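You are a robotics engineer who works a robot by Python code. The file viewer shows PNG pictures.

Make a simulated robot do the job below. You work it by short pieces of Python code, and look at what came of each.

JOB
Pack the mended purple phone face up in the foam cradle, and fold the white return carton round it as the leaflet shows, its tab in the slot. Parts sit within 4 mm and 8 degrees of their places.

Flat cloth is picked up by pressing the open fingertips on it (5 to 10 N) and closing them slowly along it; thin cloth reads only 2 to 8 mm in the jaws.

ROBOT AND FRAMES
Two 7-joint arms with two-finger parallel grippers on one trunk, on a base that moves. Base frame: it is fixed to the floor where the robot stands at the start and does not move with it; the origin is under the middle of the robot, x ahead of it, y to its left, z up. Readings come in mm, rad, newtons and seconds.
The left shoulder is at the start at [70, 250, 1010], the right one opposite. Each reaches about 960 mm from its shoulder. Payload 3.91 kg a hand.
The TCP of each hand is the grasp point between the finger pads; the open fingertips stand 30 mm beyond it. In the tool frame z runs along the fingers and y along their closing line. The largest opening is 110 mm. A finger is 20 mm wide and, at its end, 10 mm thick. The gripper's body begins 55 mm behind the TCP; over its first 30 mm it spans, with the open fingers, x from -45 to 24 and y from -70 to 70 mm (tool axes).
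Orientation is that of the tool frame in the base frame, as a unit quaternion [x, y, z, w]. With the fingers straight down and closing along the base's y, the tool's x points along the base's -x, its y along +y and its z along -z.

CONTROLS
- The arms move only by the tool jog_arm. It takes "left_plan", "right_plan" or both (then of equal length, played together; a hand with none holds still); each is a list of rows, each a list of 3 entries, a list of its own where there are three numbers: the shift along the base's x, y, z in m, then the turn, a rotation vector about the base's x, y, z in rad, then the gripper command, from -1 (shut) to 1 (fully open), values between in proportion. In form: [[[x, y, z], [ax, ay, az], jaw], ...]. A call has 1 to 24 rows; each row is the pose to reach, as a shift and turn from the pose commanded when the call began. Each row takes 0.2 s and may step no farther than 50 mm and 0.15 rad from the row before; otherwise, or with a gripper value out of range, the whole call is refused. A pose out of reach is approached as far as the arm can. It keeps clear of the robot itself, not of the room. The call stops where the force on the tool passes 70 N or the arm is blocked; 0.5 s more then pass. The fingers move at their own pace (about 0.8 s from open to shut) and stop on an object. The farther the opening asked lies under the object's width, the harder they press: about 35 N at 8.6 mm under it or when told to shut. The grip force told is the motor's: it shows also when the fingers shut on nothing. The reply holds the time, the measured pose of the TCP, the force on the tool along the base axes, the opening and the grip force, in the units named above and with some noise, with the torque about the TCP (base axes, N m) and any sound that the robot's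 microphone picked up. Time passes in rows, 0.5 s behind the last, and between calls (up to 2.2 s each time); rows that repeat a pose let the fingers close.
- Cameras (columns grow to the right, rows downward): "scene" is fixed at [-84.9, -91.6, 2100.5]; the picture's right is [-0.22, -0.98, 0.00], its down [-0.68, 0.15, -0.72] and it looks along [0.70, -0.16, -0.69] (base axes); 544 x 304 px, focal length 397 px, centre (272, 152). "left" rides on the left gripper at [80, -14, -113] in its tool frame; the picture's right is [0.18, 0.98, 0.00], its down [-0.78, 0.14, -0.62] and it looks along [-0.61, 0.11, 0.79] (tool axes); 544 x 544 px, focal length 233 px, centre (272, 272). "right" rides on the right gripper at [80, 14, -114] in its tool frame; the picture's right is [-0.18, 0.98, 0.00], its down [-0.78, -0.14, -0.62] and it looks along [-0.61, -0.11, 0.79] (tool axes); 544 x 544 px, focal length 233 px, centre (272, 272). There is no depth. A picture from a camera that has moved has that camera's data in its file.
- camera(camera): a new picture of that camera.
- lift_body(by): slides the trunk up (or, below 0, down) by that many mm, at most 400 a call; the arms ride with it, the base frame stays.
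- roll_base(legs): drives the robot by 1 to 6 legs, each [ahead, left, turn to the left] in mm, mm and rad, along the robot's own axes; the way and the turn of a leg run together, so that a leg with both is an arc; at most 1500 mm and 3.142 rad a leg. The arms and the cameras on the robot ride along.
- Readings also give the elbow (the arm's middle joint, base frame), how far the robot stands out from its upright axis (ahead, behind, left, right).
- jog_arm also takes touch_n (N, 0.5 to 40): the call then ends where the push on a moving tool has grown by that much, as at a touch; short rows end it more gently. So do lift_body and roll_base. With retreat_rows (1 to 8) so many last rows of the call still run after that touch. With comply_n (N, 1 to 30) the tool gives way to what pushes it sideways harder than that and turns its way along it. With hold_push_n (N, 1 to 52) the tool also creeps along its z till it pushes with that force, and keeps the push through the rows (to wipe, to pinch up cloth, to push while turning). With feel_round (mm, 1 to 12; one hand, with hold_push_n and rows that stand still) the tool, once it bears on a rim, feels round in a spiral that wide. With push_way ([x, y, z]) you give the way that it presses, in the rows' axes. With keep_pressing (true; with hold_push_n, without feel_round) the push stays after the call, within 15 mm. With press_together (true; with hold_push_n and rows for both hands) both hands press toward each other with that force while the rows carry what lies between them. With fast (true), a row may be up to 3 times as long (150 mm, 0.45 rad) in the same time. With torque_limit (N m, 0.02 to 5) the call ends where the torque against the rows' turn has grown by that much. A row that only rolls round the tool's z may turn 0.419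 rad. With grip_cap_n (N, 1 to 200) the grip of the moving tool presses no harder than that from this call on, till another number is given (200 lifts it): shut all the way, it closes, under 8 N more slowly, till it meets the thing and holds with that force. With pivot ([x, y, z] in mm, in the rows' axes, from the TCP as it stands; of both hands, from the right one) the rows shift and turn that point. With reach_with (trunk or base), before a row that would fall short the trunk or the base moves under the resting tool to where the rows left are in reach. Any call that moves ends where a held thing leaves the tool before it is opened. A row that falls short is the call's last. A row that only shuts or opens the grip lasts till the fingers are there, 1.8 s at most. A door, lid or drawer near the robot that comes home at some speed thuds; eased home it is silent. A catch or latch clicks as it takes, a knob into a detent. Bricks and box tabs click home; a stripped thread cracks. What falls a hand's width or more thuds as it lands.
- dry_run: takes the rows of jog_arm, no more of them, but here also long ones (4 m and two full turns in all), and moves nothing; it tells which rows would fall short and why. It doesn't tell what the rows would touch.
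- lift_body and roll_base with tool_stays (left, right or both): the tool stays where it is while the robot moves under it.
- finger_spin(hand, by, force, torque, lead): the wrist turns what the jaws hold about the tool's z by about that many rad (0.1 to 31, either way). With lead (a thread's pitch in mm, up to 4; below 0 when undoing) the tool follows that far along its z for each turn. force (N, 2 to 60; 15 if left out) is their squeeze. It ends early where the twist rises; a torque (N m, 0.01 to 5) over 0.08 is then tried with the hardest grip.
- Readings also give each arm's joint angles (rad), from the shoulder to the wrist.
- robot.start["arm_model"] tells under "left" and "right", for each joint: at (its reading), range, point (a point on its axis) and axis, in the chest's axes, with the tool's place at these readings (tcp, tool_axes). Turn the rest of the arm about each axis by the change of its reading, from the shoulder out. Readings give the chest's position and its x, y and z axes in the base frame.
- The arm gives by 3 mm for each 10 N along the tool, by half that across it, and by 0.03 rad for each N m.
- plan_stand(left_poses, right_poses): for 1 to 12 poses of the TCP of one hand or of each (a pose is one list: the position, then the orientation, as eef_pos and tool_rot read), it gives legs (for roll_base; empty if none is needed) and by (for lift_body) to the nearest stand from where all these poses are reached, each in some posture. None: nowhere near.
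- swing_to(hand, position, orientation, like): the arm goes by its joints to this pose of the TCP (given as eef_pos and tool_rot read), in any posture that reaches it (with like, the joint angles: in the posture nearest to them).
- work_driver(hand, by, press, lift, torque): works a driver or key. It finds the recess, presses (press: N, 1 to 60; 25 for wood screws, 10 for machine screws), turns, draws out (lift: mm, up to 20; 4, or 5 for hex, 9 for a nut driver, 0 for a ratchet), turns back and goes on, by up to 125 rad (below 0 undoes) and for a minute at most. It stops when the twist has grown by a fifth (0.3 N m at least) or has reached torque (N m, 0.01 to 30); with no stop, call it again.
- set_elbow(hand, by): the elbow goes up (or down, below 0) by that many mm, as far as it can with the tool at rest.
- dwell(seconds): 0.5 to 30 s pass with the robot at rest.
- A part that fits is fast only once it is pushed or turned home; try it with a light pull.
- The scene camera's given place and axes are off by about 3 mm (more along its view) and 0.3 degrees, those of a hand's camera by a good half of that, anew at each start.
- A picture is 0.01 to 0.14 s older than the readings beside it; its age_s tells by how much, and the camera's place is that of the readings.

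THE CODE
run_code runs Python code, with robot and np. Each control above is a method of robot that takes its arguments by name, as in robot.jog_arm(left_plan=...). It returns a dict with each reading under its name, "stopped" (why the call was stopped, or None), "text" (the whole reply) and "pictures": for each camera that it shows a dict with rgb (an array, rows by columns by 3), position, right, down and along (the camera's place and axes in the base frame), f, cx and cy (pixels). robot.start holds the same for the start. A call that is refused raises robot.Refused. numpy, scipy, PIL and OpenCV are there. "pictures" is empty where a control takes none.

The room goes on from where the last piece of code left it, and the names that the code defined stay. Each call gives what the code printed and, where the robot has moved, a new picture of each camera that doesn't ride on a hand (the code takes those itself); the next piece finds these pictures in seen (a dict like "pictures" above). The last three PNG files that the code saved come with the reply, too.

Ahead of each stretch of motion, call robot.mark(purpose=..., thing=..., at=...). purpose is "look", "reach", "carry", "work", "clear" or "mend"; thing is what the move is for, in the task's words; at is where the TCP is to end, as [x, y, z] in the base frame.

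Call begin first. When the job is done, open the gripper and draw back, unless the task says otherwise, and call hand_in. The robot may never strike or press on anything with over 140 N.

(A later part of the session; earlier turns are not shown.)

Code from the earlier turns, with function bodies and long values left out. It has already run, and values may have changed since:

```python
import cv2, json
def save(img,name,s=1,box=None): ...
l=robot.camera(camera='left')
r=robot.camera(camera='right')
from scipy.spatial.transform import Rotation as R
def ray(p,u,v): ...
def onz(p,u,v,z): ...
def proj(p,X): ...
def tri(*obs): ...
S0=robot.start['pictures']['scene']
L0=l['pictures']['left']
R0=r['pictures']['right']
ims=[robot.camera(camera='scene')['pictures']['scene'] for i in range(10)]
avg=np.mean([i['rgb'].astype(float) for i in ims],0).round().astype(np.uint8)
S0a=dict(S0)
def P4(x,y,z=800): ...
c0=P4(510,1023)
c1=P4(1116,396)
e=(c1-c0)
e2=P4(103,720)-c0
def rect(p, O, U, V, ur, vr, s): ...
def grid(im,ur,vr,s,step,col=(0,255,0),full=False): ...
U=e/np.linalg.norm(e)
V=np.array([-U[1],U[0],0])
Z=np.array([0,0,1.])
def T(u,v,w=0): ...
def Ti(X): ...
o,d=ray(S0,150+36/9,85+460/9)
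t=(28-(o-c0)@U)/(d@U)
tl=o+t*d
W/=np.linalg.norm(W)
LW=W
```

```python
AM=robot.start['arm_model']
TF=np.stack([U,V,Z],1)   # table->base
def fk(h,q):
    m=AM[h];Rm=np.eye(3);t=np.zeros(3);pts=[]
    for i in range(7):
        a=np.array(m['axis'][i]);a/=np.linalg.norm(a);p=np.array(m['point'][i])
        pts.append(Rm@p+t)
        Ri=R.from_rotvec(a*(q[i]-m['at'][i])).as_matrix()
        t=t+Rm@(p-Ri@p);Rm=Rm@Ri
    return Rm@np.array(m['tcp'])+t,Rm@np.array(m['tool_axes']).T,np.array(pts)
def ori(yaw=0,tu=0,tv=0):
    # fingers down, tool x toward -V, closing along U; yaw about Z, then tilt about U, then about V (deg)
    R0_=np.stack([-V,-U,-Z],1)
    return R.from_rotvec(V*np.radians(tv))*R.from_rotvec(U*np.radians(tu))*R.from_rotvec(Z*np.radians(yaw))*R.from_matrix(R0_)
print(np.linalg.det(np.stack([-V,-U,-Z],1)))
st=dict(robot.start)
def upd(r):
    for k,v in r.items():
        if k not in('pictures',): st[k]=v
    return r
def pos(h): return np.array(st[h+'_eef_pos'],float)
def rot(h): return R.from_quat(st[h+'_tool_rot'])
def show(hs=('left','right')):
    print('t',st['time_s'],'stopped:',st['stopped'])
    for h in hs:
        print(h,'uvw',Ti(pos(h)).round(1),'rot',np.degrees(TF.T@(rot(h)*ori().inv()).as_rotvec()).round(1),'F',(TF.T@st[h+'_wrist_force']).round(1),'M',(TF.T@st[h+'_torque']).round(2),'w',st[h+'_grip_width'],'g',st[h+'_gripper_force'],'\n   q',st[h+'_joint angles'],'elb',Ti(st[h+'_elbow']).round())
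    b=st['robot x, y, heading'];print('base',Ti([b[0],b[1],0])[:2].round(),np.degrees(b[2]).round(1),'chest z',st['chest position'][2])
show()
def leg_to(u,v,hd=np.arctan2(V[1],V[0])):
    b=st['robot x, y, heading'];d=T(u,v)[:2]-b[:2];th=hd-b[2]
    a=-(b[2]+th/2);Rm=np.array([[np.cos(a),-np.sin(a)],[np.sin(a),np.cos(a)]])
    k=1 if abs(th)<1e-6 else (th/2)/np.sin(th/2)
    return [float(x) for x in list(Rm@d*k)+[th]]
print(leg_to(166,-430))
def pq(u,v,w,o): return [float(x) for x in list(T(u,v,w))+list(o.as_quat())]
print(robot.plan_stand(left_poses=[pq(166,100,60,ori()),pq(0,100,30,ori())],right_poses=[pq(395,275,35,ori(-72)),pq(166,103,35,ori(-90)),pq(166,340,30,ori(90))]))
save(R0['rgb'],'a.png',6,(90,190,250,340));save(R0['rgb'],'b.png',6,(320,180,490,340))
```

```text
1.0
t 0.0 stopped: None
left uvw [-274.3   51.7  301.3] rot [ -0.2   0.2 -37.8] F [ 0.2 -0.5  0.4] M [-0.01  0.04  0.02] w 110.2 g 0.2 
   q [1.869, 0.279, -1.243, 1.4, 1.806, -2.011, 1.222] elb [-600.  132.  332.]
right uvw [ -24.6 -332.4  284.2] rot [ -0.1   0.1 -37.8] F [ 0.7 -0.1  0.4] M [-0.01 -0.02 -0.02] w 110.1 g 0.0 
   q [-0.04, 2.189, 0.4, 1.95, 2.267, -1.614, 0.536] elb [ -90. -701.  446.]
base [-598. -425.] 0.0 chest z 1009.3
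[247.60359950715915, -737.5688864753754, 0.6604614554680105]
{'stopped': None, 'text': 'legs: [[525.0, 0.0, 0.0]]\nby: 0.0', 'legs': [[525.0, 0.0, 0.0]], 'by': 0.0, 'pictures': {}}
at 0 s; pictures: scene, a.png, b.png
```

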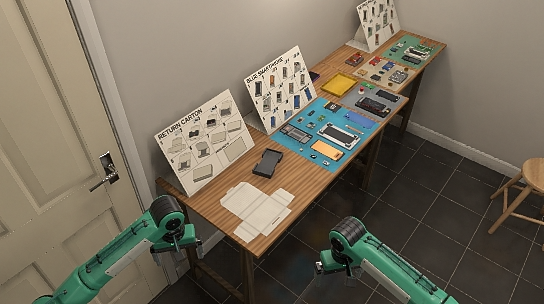

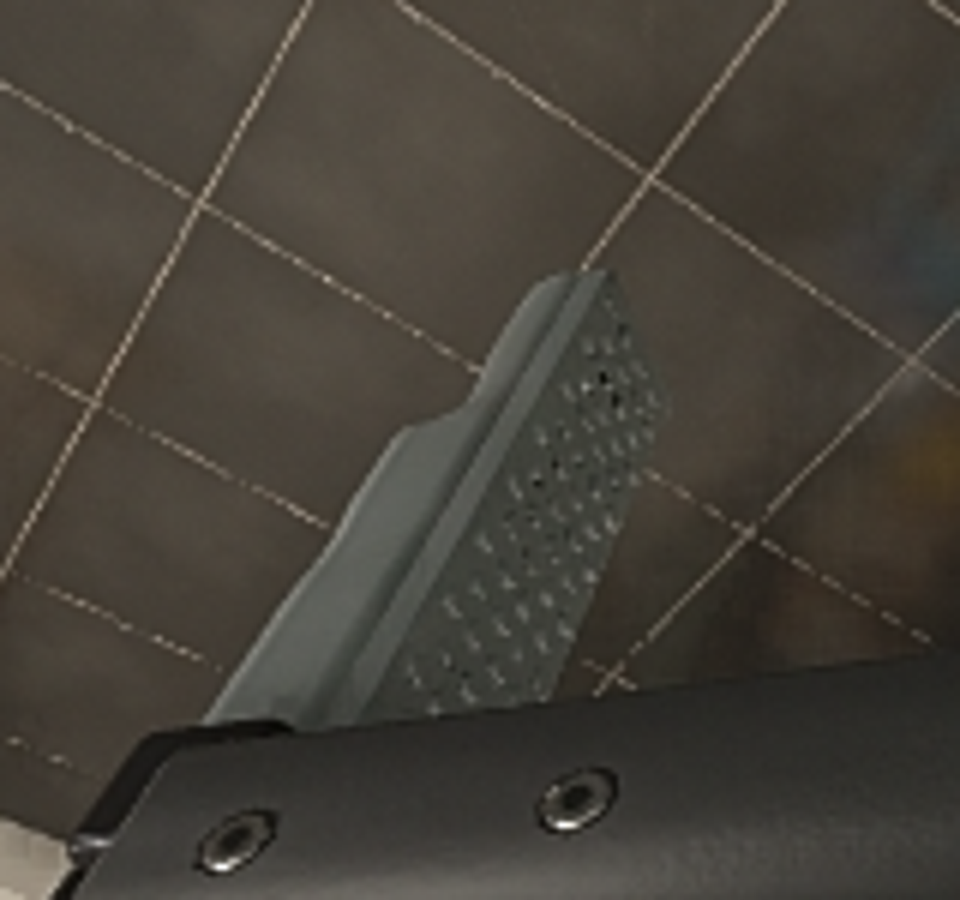

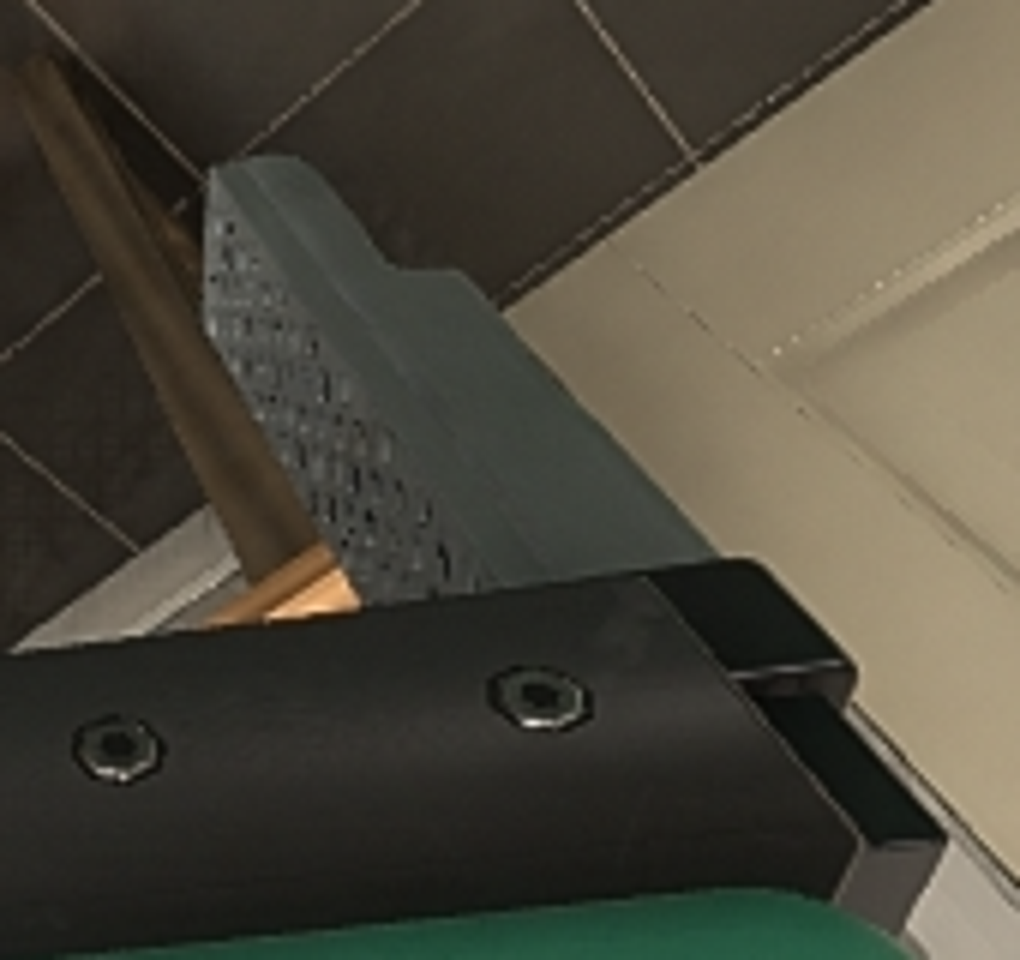

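```python
def toolcam(p,h):
    Rm=rot(h).as_matrix();q=dict(p)
    q['position']=Rm.T@(p['position']-pos(h))
    for k in('right','down','along'): q[k]=Rm.T@p[k]
    return q
RC=toolcam(R0,'right');LC=toolcam(L0,'left')
print({k:v for k,v in RC.items() if k!='rgb'})
save(grid(rect(RC,[10,0,0],[0,1,0],[0,0,1],(-90,90),(-70,45),7),(-90,90),(-70,45),7,10),'a.png')
robot.mark(purpose='reach',thing='foam cradle',at=[float(x) for x in T(395,275,35)])
r=upd(robot.roll_base(legs=[leg_to(166,-440)]));show();print(r['pictures'].keys())
def cam(c,n=1):
    ps=[robot.camera(camera=c)['pictures'][c] for i in range(n)]
    p=dict(ps[-1])
    if n>1:
        p['rgb']=np.mean([i['rgb'].astype(float) for i in ps],0).round().astype(np.uint8)
        for k in('position','right','down','along'): p[k]=np.mean([i[k] for i in ps],0)
    return p
L1=cam('left',4);R1=cam('right',4)
save(L1['rgb'][::-1,::-1],'b.png',2);save(R1['rgb'][::-1,::-1],'c.png',2)
```

```text
{'position': array([  80.328,   14.228, -114.111]), 'right': array([-0.176,  0.984,  0.   ]), 'down': array([-0.776, -0.138, -0.616]), 'along': array([-0.606, -0.109,  0.788]), 'f': 233.2, 'cx': 272.0, 'cy': 272.0, 'age_s': 0.074}
t 4.6 stopped: None
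left uvw [153.6 124.8 299.6] rot [-0.1  0.  -0.3] F [ 0.4  0.6 -0.1] M [0.01 0.01 0.04] w 110.2 g 0.0 
   q [1.869, 0.279, -1.243, 1.398, 1.806, -2.012, 1.22] elb [-153.   -6.  332.]
right uvw [584.9 -28.1 285.6] rot [-0.1  0.3 -0.3] F [ 0.  0. -1.] M [-0.01  0.03  0.01] w 110.1 g 0.0 
   q [-0.04, 2.189, 0.4, 1.95, 2.267, -1.616, 0.534] elb [ 755. -359.  448.]
base [ 187. -454.] 37.7 chest z 1009.9
dict_keys([])
at 5 s; pictures: scene, a.png, b.png, c.png
```

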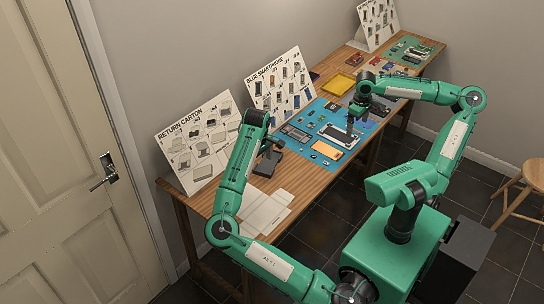

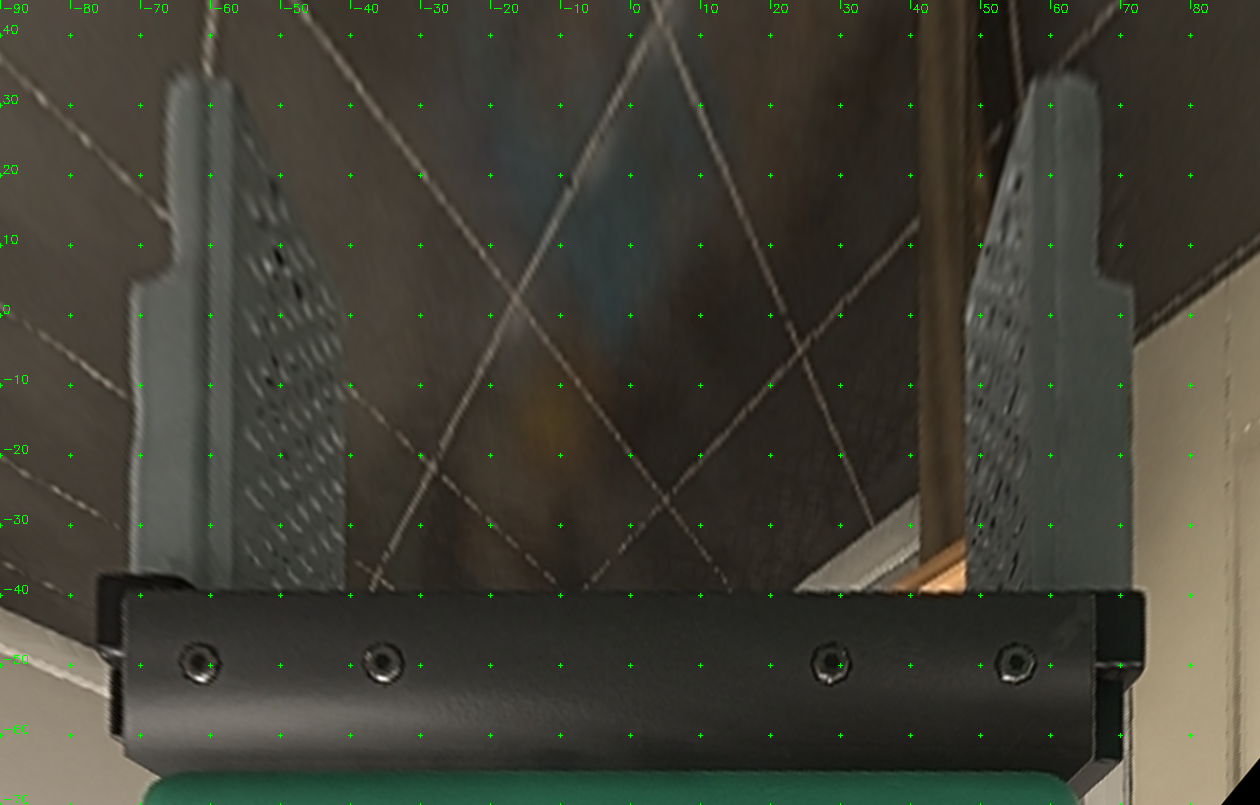

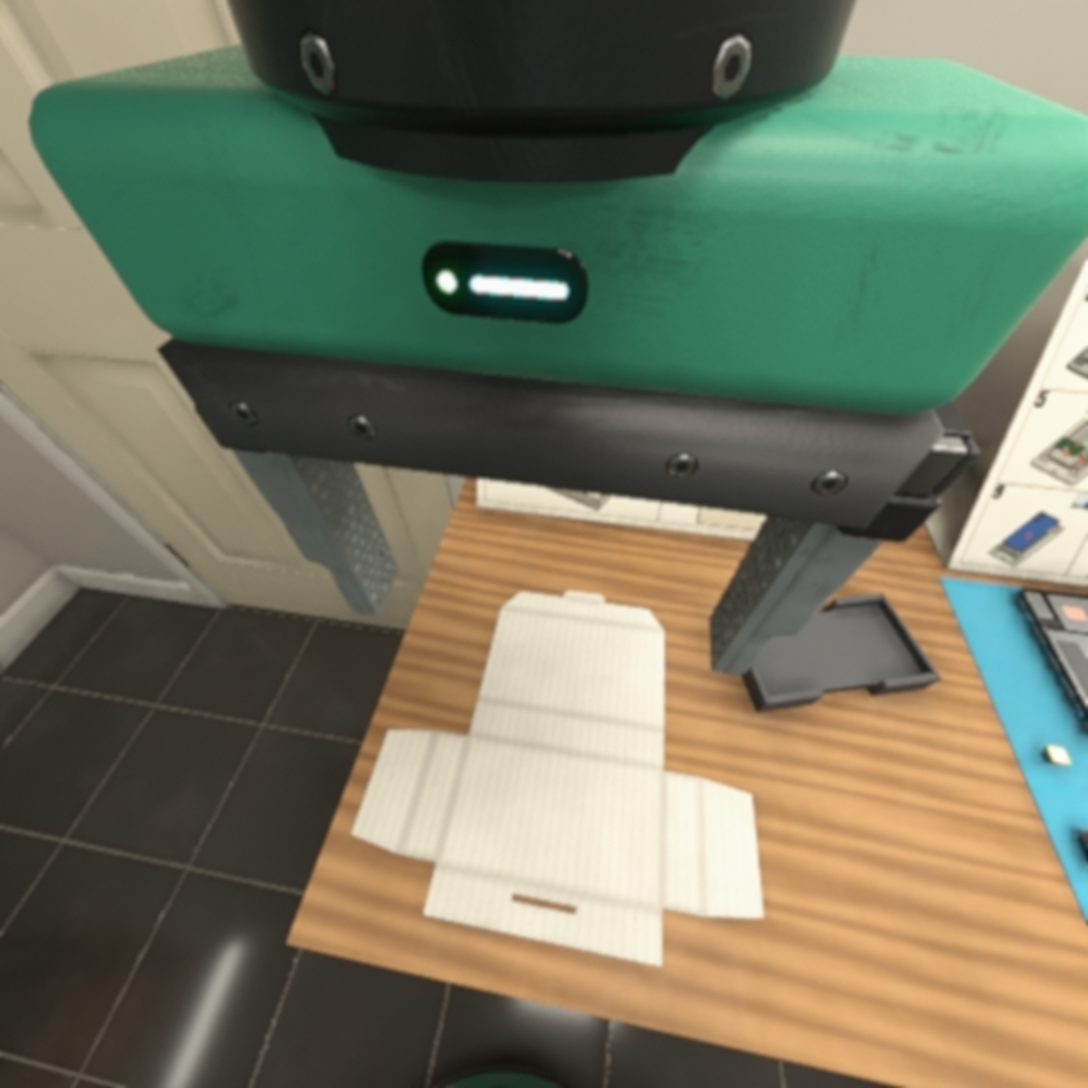

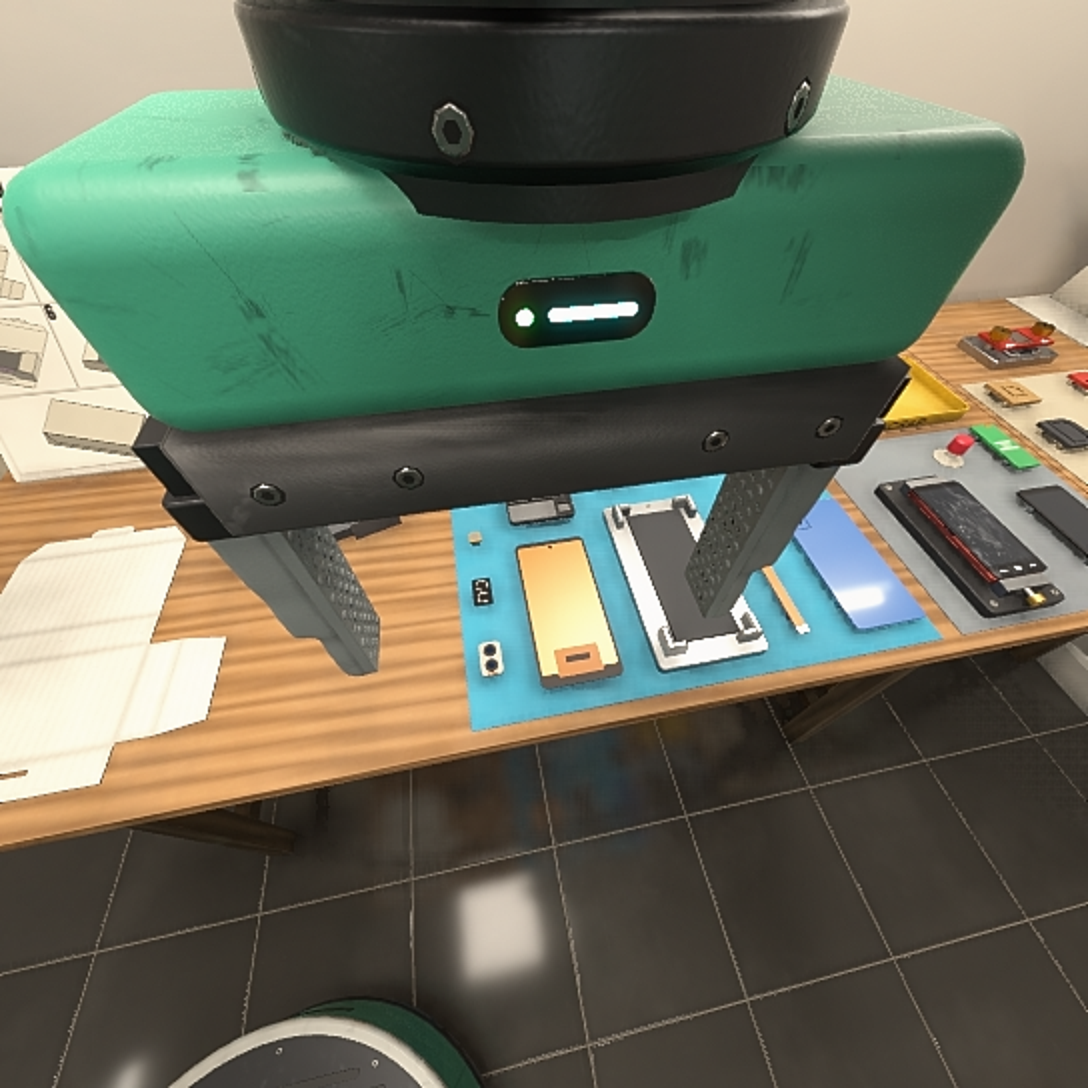

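```python
def top(p,name,ur,vr,s,w=0,step=50,col=(0,160,0)):
    save(grid(rect(p,T(0,0,w),U,V,ur,vr,s),ur,vr,s,step,col),name)
top(L1,'a.png',(-30,570),(-30,420),2.5);top(R1,'b.png',(-30,570),(-30,420),2.5)
def F(x,y,s=2): return (544-x/s,544-y/s)
for a,b in [((662,966),(100,785)),((764,917),(208,719)),((752,794),(226,637)),((665,771),(151,643)),((664,912),(114,742)),((665,630),(186,537))]:
    X,e_=tri((L1,*F(*a)),(R1,*F(*b)));print(Ti(X),e_)
save(R1['rgb'][::-1,::-1],'c.png',6,(0,100,130,290))
```

```text
[247.557  27.535   2.556] [array([ 0.12, -0.3 ]), array([-0.21,  0.26])]
[316.37   65.34    1.836] [array([ 0.06, -0.11]), array([-0.08,  0.09])]
[314.898 141.657   3.107] [array([ 0.1 , -0.17]), array([-0.08,  0.14])]
[247.686 147.402   2.837] [array([-0.1 ,  0.29]), array([ 0.09, -0.26])]
[248.317  57.182   5.409] [array([-0.31,  0.9 ]), array([ 0.43, -0.74])]
[245.313 274.832   3.741] [array([-0.09,  0.24]), array([ 0.05, -0.25])]
at 5 s; pictures: a.png, b.png, c.png
```

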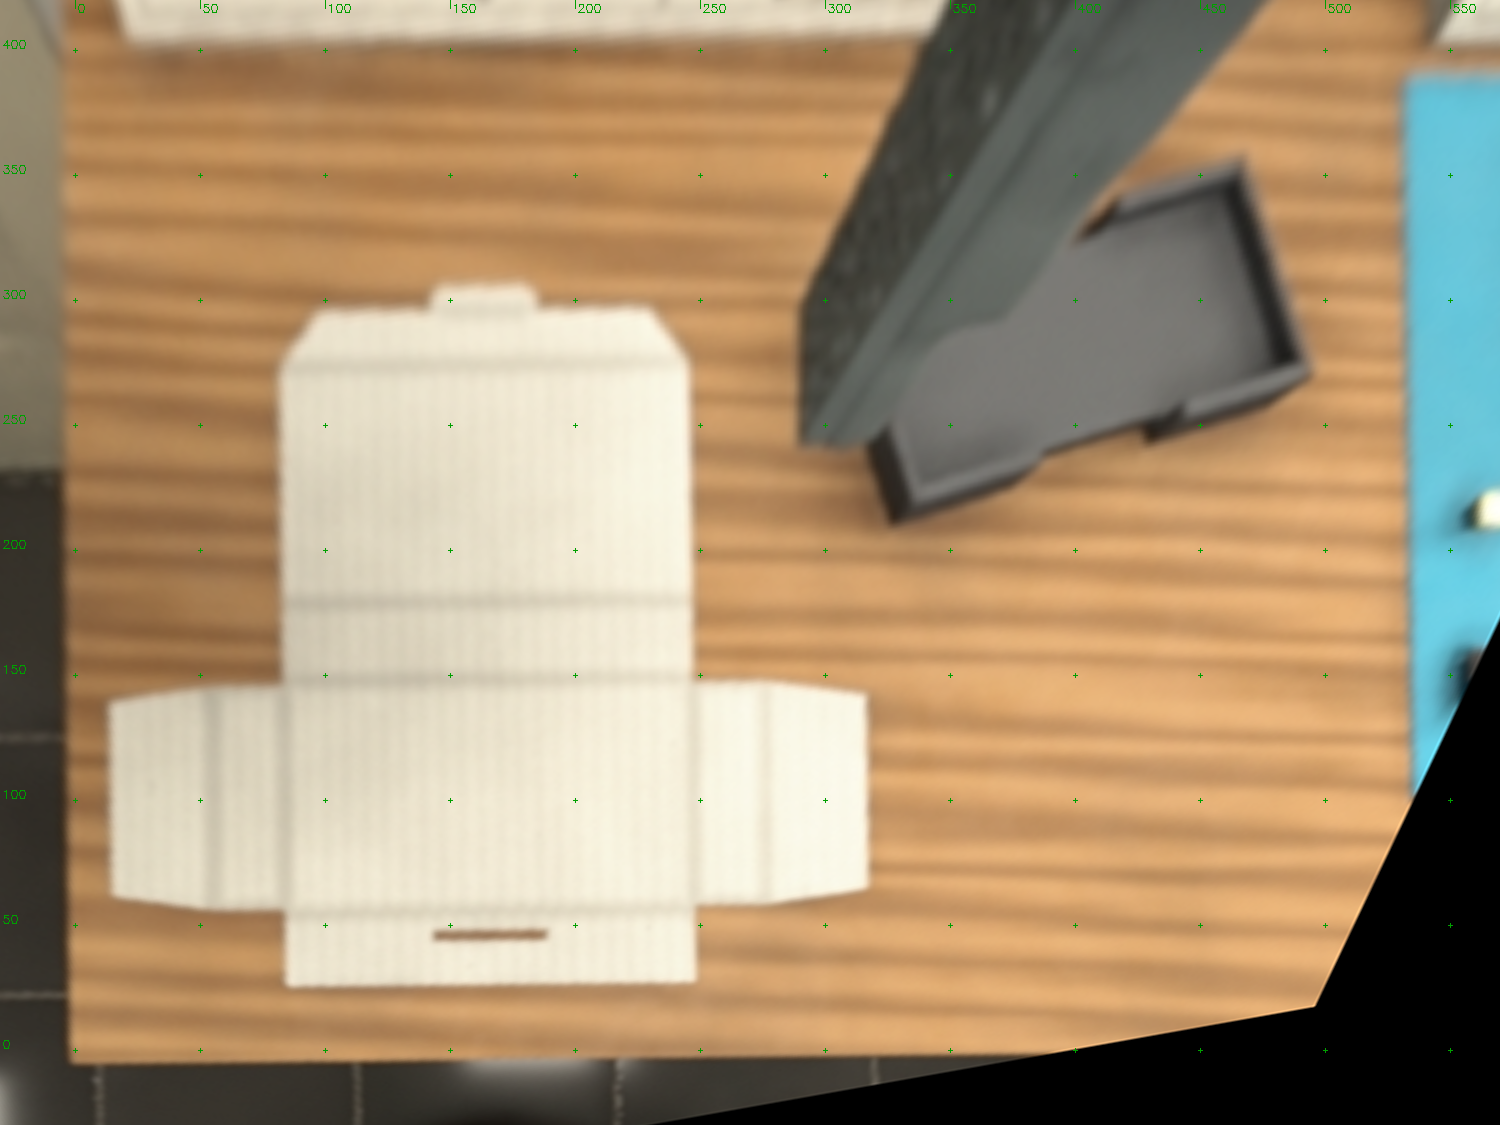

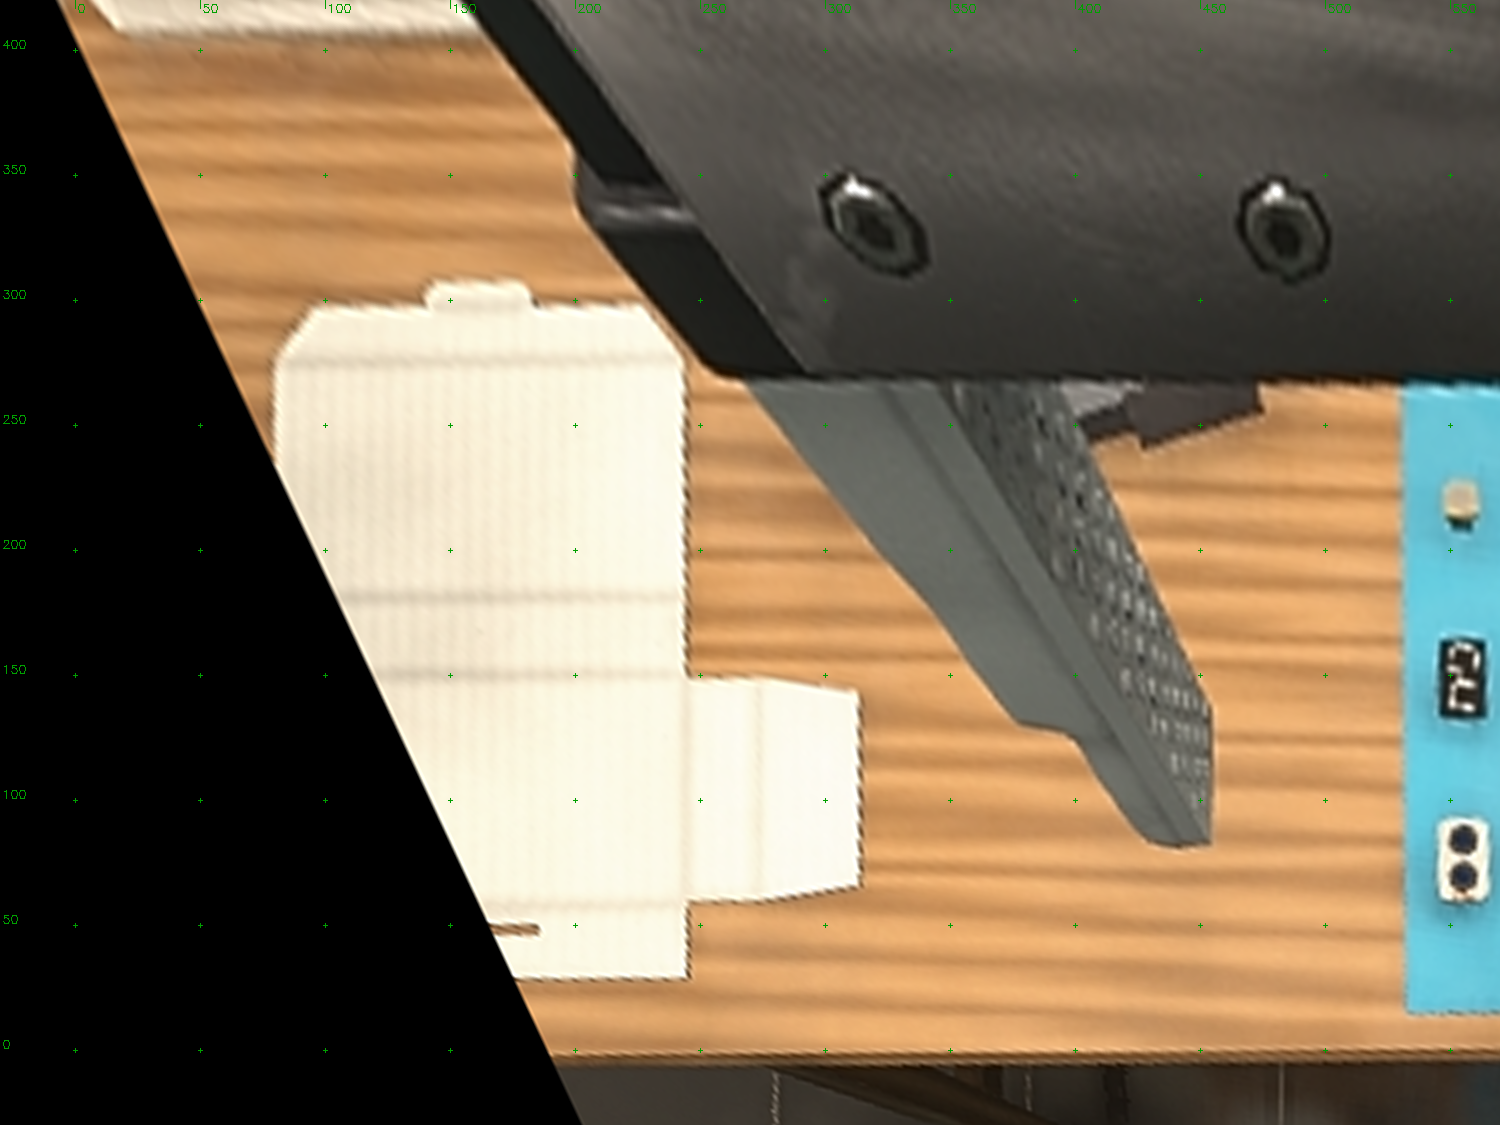

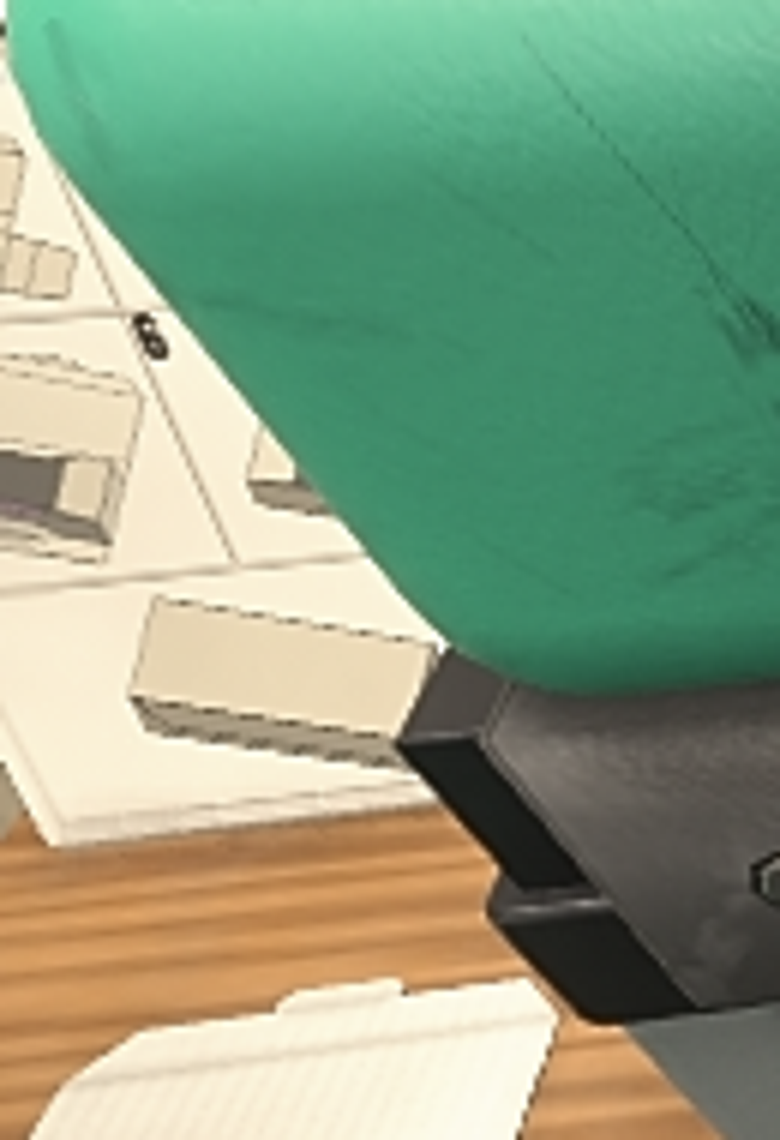

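```python
from scipy.spatial.transform import Slerp
from scipy.interpolate import PchipInterpolator
jaw={'left':1.0,'right':1.0}
def J(w): return float(np.clip(w/55-1,-1,1))
def path(h,wps,n=None,vmax=40,wmax=0.13,ease=True,start=None):
    # wps: list of (uvw, Rotation or None, width or None) ; returns rows
    p0=Ti(pos(h)) if start is None else np.array(start[0],float);r0=rot(h) if start is None else start[1]
    Ps=[p0];Rs=[r0];Js=[jaw[h]]
    for p,o,w in wps:
        Ps.append(np.array(p,float));Rs.append(Rs[-1] if o is None else o);Js.append(Js[-1] if w is None else J(w))
    d=[max(np.linalg.norm(Ps[i+1]-Ps[i])/vmax,(Rs[i+1]*Rs[i].inv()).magnitude()/wmax,0.3) for i in range(len(wps))]
    s=np.r_[0,np.cumsum(d)]
    fp=PchipInterpolator(s,np.array(Ps));fr=Slerp(s,R.concatenate(Rs))
    if n is None: n=int(np.ceil(s[-1]*1.05))+(1 if ease else 0)
    while True:
        wgt=np.ones(n)
        if ease and n>=4: wgt[0]=wgt[-1]=0.5
        ts=np.clip(np.cumsum(wgt)/wgt.sum()*s[-1],0,s[-1])
        P=fp(ts);O=fr(ts)
        dp=np.linalg.norm(np.diff(np.vstack([p0,P]),axis=0),axis=1).max()
        OO=R.concatenate([r0,O]);dr=(OO[1:]*OO[:-1].inv()).magnitude().max()
        if dp<49.5 and dr<0.149: break
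        n+=1
    return [[[float(x) for x in TF@(P[i]-p0)/1000],[float(x) for x in (O[i]*r0.inv()).as_rotvec()],float(np.interp(ts[i],s,Js))] for i in range(n)]
def plans(left=None,right=None,n=None,starts={},**k):
    W={h:w for h,w in(('left',left),('right',right)) if w}
    while True:
        pl={h:path(h,w,n=n,start=starts.get(h),**k) for h,w in W.items()}
        ns=[len(p) for p in pl.values()]
        if min(ns)==max(ns): return pl
        n=max(ns)
def run(pl,**kw):
    r=upd(robot.jog_arm(**{h+'_plan':p for h,p in pl.items()},**kw))
    for h,p in pl.items(): jaw[h]=p[-1][2]
    extra=[x for x in r['text'].split('\n') if not x.startswith(('left_','right_','time_s','trunk','robot x','stands','chest'))]
    if extra: print(extra)
    show(tuple(pl));return r
def dry(pl): print([len(p) for p in pl.values()],robot.dry_run(**{h+'_plan':p for h,p in pl.items()})['text'])
o1=R.from_rotvec(Z*np.radians(28))*ori(0,22)
def vcam(C,uvw,o):
    Rm=o.as_matrix();q=dict(C);q['position']=T(*uvw)+Rm@C['position']
    for k in('right','down','along'): q[k]=Rm@C[k]
    return q
vc=vcam(RC,(370,260,260),o1)
print(proj(vc,[T(28,405),T(453,405),T(28,557,260),T(453,557,260),T(295,520,195),T(400,478,120)]))
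pl=plans(right=[((370,260,260),o1,None)]);dry(pl)
im=R0['rgb'].copy()
cv2.polylines(im,[proj(vc,[T(28,405),T(453,405),T(453,557,260),T(28,557,260)]).astype(np.int32)],True,(255,0,0));save(im,'a.png')
```

```text
[[395.225 214.594]
 [181.056 164.719]
 [382.249 357.635]
 [158.395 359.165]
 [262.92  315.151]
 [206.105 258.661]]
[11] every row is in reach
at 5 s; pictures: scene, a.png
```

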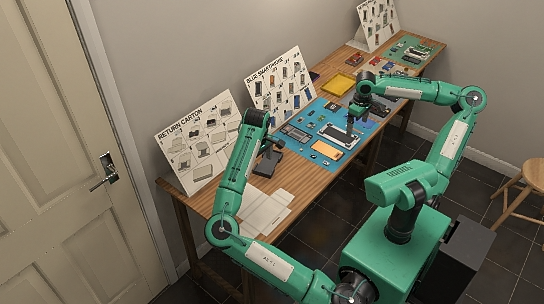

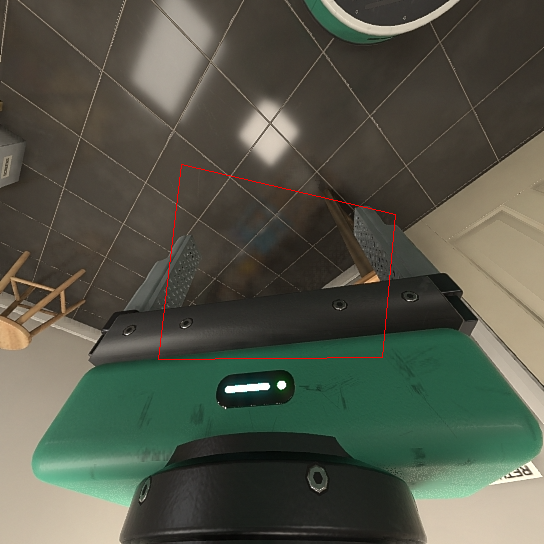

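```python
o1=R.from_rotvec(Z*np.radians(22))*ori(0,40)
vc=vcam(RC,(355,330,265),o1)
print(proj(vc,[T(28,405),T(453,405),T(28,557,260),T(453,557,260),T(295,520,195),T(400,478,120)]))
def mark(p,t,uvw): robot.mark(purpose=p,thing=t,at=[float(x) for x in T(*uvw)])
mark('look','leaflet',(355,330,265))
pl=plans(right=[((355,330,265),o1,None)]);dry(pl);run(pl)
R2=cam('right',6)
save(R2['rgb'][::-1,::-1],'a.png',2)
save(rect(R2,T(25,405),U,LW,(-10,440),(-10,310),3.4),'b.png')
```

```text
[[448.194  98.402]
 [134.595  40.281]
 [409.214 285.239]
 [165.629 306.022]
 [274.544 250.433]
 [197.359 186.606]]
[13] right hand would fall short: row 13 (row 13: joint 1, 2 at its end (1 is at the shoulder); short by 9.0 mm and 0.017 rad; another posture of the arm reaches the last pose; with reach_with the robot looks for a place from which the rows are in reach)
['right hand out of reach, approached as far as the arm can: row 13 (row 13: joint 1, 2 at its end (1 is at the shoulder); short by 10.0 mm and 0.017 rad)', "right joints allow a turn about the tool's z of: [2.443, -3.316]"]
t 7.7 stopped: None
right uvw [359.1 322.5 264.8] rot [38.9  7.3 20.5] F [-0.1  0.3 -0.4] M [0.01 0.02 0.  ] w 110.1 g 0.0 
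   q [-1.154, 2.555, 1.431, 1.358, 1.611, -1.103, 0.436] elb [643. -69. 346.]
base [ 187. -454.] 37.7 chest z 1009.6
at 8 s; pictures: scene, a.png, b.png
```

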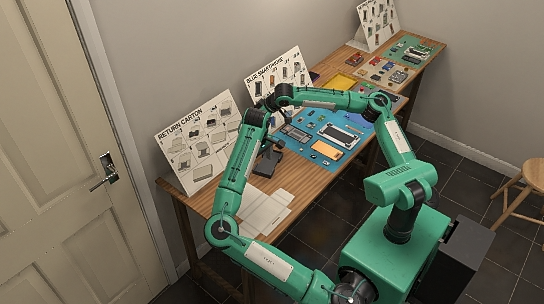

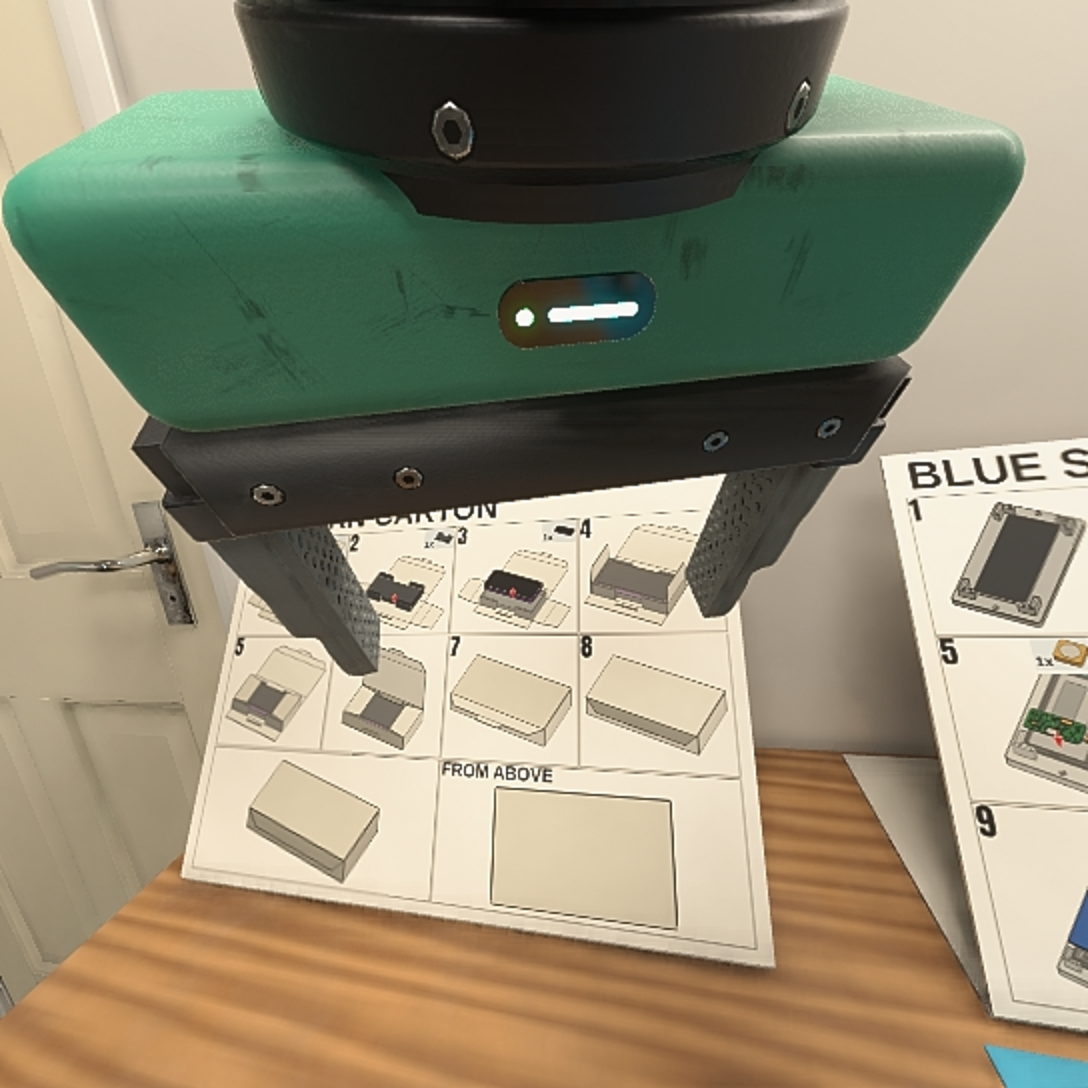

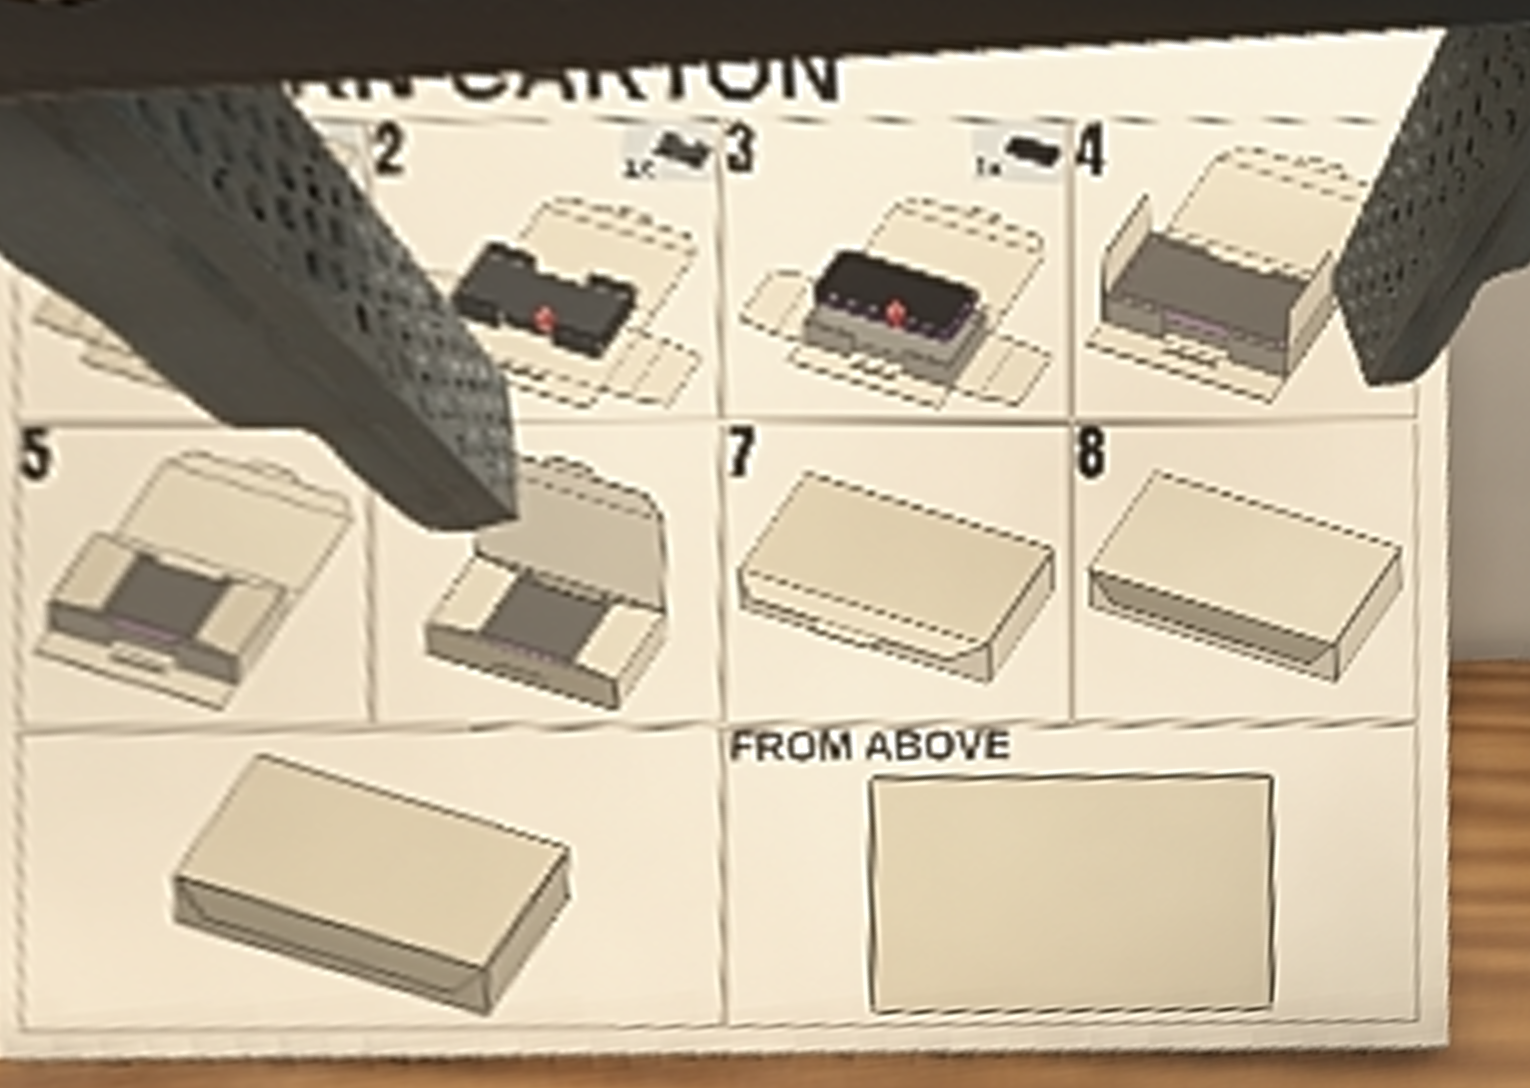

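```python
from scipy.optimize import least_squares
def chest(): return np.array(st['chest position']),np.array(st['chest axes']).T
def fkw(h,q,ch=None):
    cp,cR=chest() if ch is None else ch;p,Rm,pts=fk(h,q);return Ti(cp+cR@p),R.from_matrix(cR@Rm),Ti(cp+pts@cR.T)
print(fkw('right',st['right_joint angles'])[0],fkw('left',st['left_joint angles'])[0])
def ik(h,uvw,o,q0,elb=None,ch=None):
    rg=np.array(AM[h]['range'])
    def f(q):
        p,r_,pts=fkw(h,q,ch)
        return np.r_[p-uvw,300*(r_*o.inv()).as_rotvec(),0 if elb is None else 0.02*(pts[3,2]-elb),0.05*(q-q0)]
    s=least_squares(f,np.clip(q0,rg[:,0]+1e-3,rg[:,1]-1e-3),bounds=(rg[:,0],rg[:,1]))
    return s.x,np.linalg.norm(s.fun[:6])
qn=np.array(st['right_joint angles'])
for tg,yaw,eh in [((420,250,170),100,330),((520,120,200),70,350),((560,50,220),50,380),((600,0,220),50,380),((650,0,220),50,300),((600,50,220),50,250)]:
    q,e_=ik('right',tg,ori(yaw),np.array([1.8,0.8,-1.3,1.5,1.6,-1.6,0]),eh)
    P=np.array([fkw('right',qn+(q-qn)*t)[0] for t in np.linspace(0,1,9)])
    print(tg,q,round(e_,2));print(P.round().T)
```

```text
[358.981 318.642 266.226] [152.35  119.415 301.93 ]
(420, 250, 170) [ 1.932  0.55  -1.803  1.235  1.872 -1.636 -1.091] 0.0
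[[359. 618. 834. 946. 932. 815. 652. 505. 420.]
 [319. 280. 166.  70.  62. 128. 205. 245. 250.]
 [266. 346. 347. 245. 106.  19.  18.  79. 170.]]
(520, 120, 200) [ 2.179  0.927 -1.938  1.691  1.937 -1.66  -0.514] 0.0
[[359. 574. 764. 874. 881. 801. 678. 571. 520.]
 [319. 273. 167.  69.  37.  70. 115. 132. 120.]
 [266. 352. 376. 312. 205. 129. 116. 148. 200.]]
(560, 50, 220) [ 2.534  1.041 -2.26   1.859  2.038 -1.628 -0.209] 0.0
[[359. 568. 756. 862. 862. 777. 662. 577. 560.]
 [319. 266. 152.  48.  18.  47.  79.  79.  50.]
 [266. 361. 390. 326. 222. 154. 147. 176. 220.]]
(600, 0, 220) [ 2.844  1.125 -2.558  1.96   2.06  -1.627 -0.28 ] 0.0
[[359. 569. 761. 867. 861. 773. 663. 596. 600.]
 [319. 260. 136.  25.  -5.  25.  52.  42.   0.]
 [266. 369. 402. 333. 224. 158. 154. 181. 220.]]
(650, 0, 220) [ 2.541  1.319 -2.143  1.894  1.901 -1.855 -0.322] 0.0
[[359. 549. 732. 854. 890. 848. 766. 688. 650.]
 [319. 265. 149.  26. -38. -34.  -2.  15.   0.]
 [266. 368. 419. 381. 285. 201. 168. 182. 220.]]
(600, 50, 220) [ 1.772  1.178 -1.282  1.819  1.778 -2.007 -0.179] 0.0
[[359. 537. 699. 812. 857. 835. 766. 678. 600.]
 [319. 273. 180.  79.  12.  -1.  20.  44.  50.]
 [266. 348. 390. 367. 297. 223. 182. 185. 220.]]
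at 8 s; pictures: none, as the robot has not moved
```

```python
dry(plans(right=[((395,280,150),ori(109),None),((395,280,35),None,None)]))
pl=plans(right=[((600,30,240),ori(50),None)]);dry(pl)
mark('reach','foam cradle',(395,280,35))
run(pl)
qn=np.array(st['right_joint angles'])
for tg,yaw,eh in [((420,250,190),100,300),((480,170,200),90,300),((520,120,200),80,300),((560,50,220),70,300),((600,50,220),50,280)]:
    q,e_=ik('right',tg,ori(yaw),np.array([1.8,0.8,-1.3,1.5,1.6,-1.6,0]),eh)
    P=np.array([fkw('right',qn+(q-qn)*t)[0] for t in np.linspace(0,1,9)])
    print(tg,q,round(e_,2));print(P.round().T)
```

```text
[18] right hand would fall short: row 7, 8, 9, 10, 11, 12, 13, 14, 15, 16, 17, 18 (row 7: joint 1, 2 at its end (1 is at the shoulder); short by 3.0 mm and 0.07 rad; another posture of the arm reaches the last pose; with reach_with the robot looks for a place from which the rows are in reach)
[11] every row is in reach
["right joints allow a turn about the tool's z of: [3.316, -2.793]"]
t 11.0 stopped: None
right uvw [599.3  26.2 238.5] rot [-0.2  0.1 49.9] F [-0.4 -0.4 -0.3] M [ 0.02 -0.03 -0.01] w 110.1 g 0.2 
   q [-0.675, 1.962, 1.075, 1.866, 1.976, -1.81, -0.225] elb [ 800. -272.  338.]
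base [ 187. -454.] 37.7 chest z 1009.2
(420, 250, 190) [ 1.831  0.552 -1.566  1.21   1.731 -1.78  -1.075] 0.0
[[597. 694. 753. 760. 718. 640. 549. 469. 420.]
 [ 24.   4.  -7.  11.  59. 123. 180. 222. 250.]
 [240. 227. 180. 117.  67.  51.  70. 117. 190.]]
(480, 170, 200) [ 1.885  0.801 -1.57   1.528  1.783 -1.805 -0.825] 0.0
[[597. 677. 726. 735. 706. 649. 580. 518. 480.]
 [ 24.   1. -15.  -7.  25.  71. 116. 149. 170.]
 [240. 233. 199. 154. 117. 103. 115. 149. 200.]]
(520, 120, 200) [ 1.95   0.956 -1.619  1.689  1.822 -1.803 -0.645] 0.0
[[597. 669. 713. 723. 701. 654. 598. 548. 520.]
 [ 24.  -2. -20. -18.   5.  40.  76. 103. 120.]
 [240. 236. 209. 171. 139. 126. 134. 160. 200.]]
(560, 50, 220) [ 2.082  1.13  -1.669  1.857  1.889 -1.856 -0.465] 0.0
[[597. 660. 699. 711. 695. 660. 617. 580. 560.]
 [ 24.  -6. -29. -36. -24.  -1.  24.  42.  50.]
 [240. 242. 224. 196. 171. 160. 167. 188. 220.]]
(600, 50, 220) [ 2.007  1.19  -1.575  1.817  1.836 -1.916 -0.205] 0.0
[[597. 660. 703. 721. 715. 689. 654. 621. 600.]
 [ 24.  -4. -28. -38. -30.  -9.  16.  38.  50.]
 [240. 244. 230. 205. 180. 166. 169. 188. 220.]]
at 11 s; pictures: scene
```

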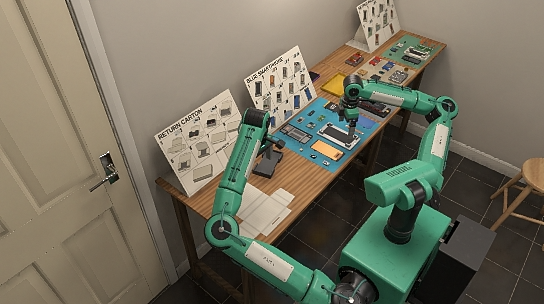

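```python
tg=(540,90,170)
q,e_=ik('right',tg,ori(75),np.array([1.5,1.0,-1.2,1.7,1.6,-1.8,0]),220)
P=np.array([fkw('right',qn+(q-qn)*t)[0] for t in np.linspace(0,1,9)]);print(q,P.round().T)
try:
    r=upd(robot.swing_to(hand='right',position=[float(x) for x in T(*tg)],orientation=[float(x) for x in ori(75).as_quat()],like=[float(x) for x in q]));show()
    pl=plans(right=[((400,278,125),ori(109),None)]);dry(pl)
    if st['right_joint angles'][0]>0: run(pl)
    R3=cam('right',4);save(R3['rgb'][::-1,::-1],'a.png',2)
    top(R3,'b.png',(270,530),(170,380),5,0,20)
except robot.Refused as ex: print(ex)
```

```text
[ 1.585  1.033 -1.187  1.809  1.676 -1.953 -0.517] [[597. 663. 707. 724. 715. 683. 637. 586. 540.]
 [ 24.  -2. -23. -30. -19.   7.  39.  68.  90.]
 [240. 237. 216. 183. 151. 131. 127. 142. 170.]]
t 16.8 stopped: None
left uvw [152.6 123.4 300.2] rot [-0.1  0.  -0.3] F [-0.2 -0.1 -0.3] M [-0.02 -0.02  0.  ] w 110.2 g 0.0 
   q [1.88, 0.278, -1.248, 1.395, 1.813, -2.012, 1.218] elb [-153.  -12.  332.]
right uvw [541.1  89.9 169. ] rot [-0.2 -0.1 74.9] F [-0.4 -0.4 -0.5] M [-0.01 -0.01 -0.01] w 110.1 g 0.1 
   q [1.651, 1.044, -1.257, 1.815, 1.705, -1.93, -0.51] elb [ 772. -169.  230.]
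base [ 187. -454.] 37.7 chest z 1006.4
[8] every row is in reach
["right joints allow a turn about the tool's z of: [4.189, -1.745]"]
t 19.0 stopped: None
right uvw [397.3 275.7 127.7] rot [  0.3   0.2 109. ] F [ 0.7 -0.2  0.2] M [-0.01 -0.01  0.  ] w 110.1 g 0.0 
   q [1.658, 0.487, -1.412, 1.157, 1.56, -1.778, -1.234] elb [608. -22. 245.]
base [ 187. -454.] 37.7 chest z 1007.8
at 19 s; pictures: scene, a.png, b.png
```

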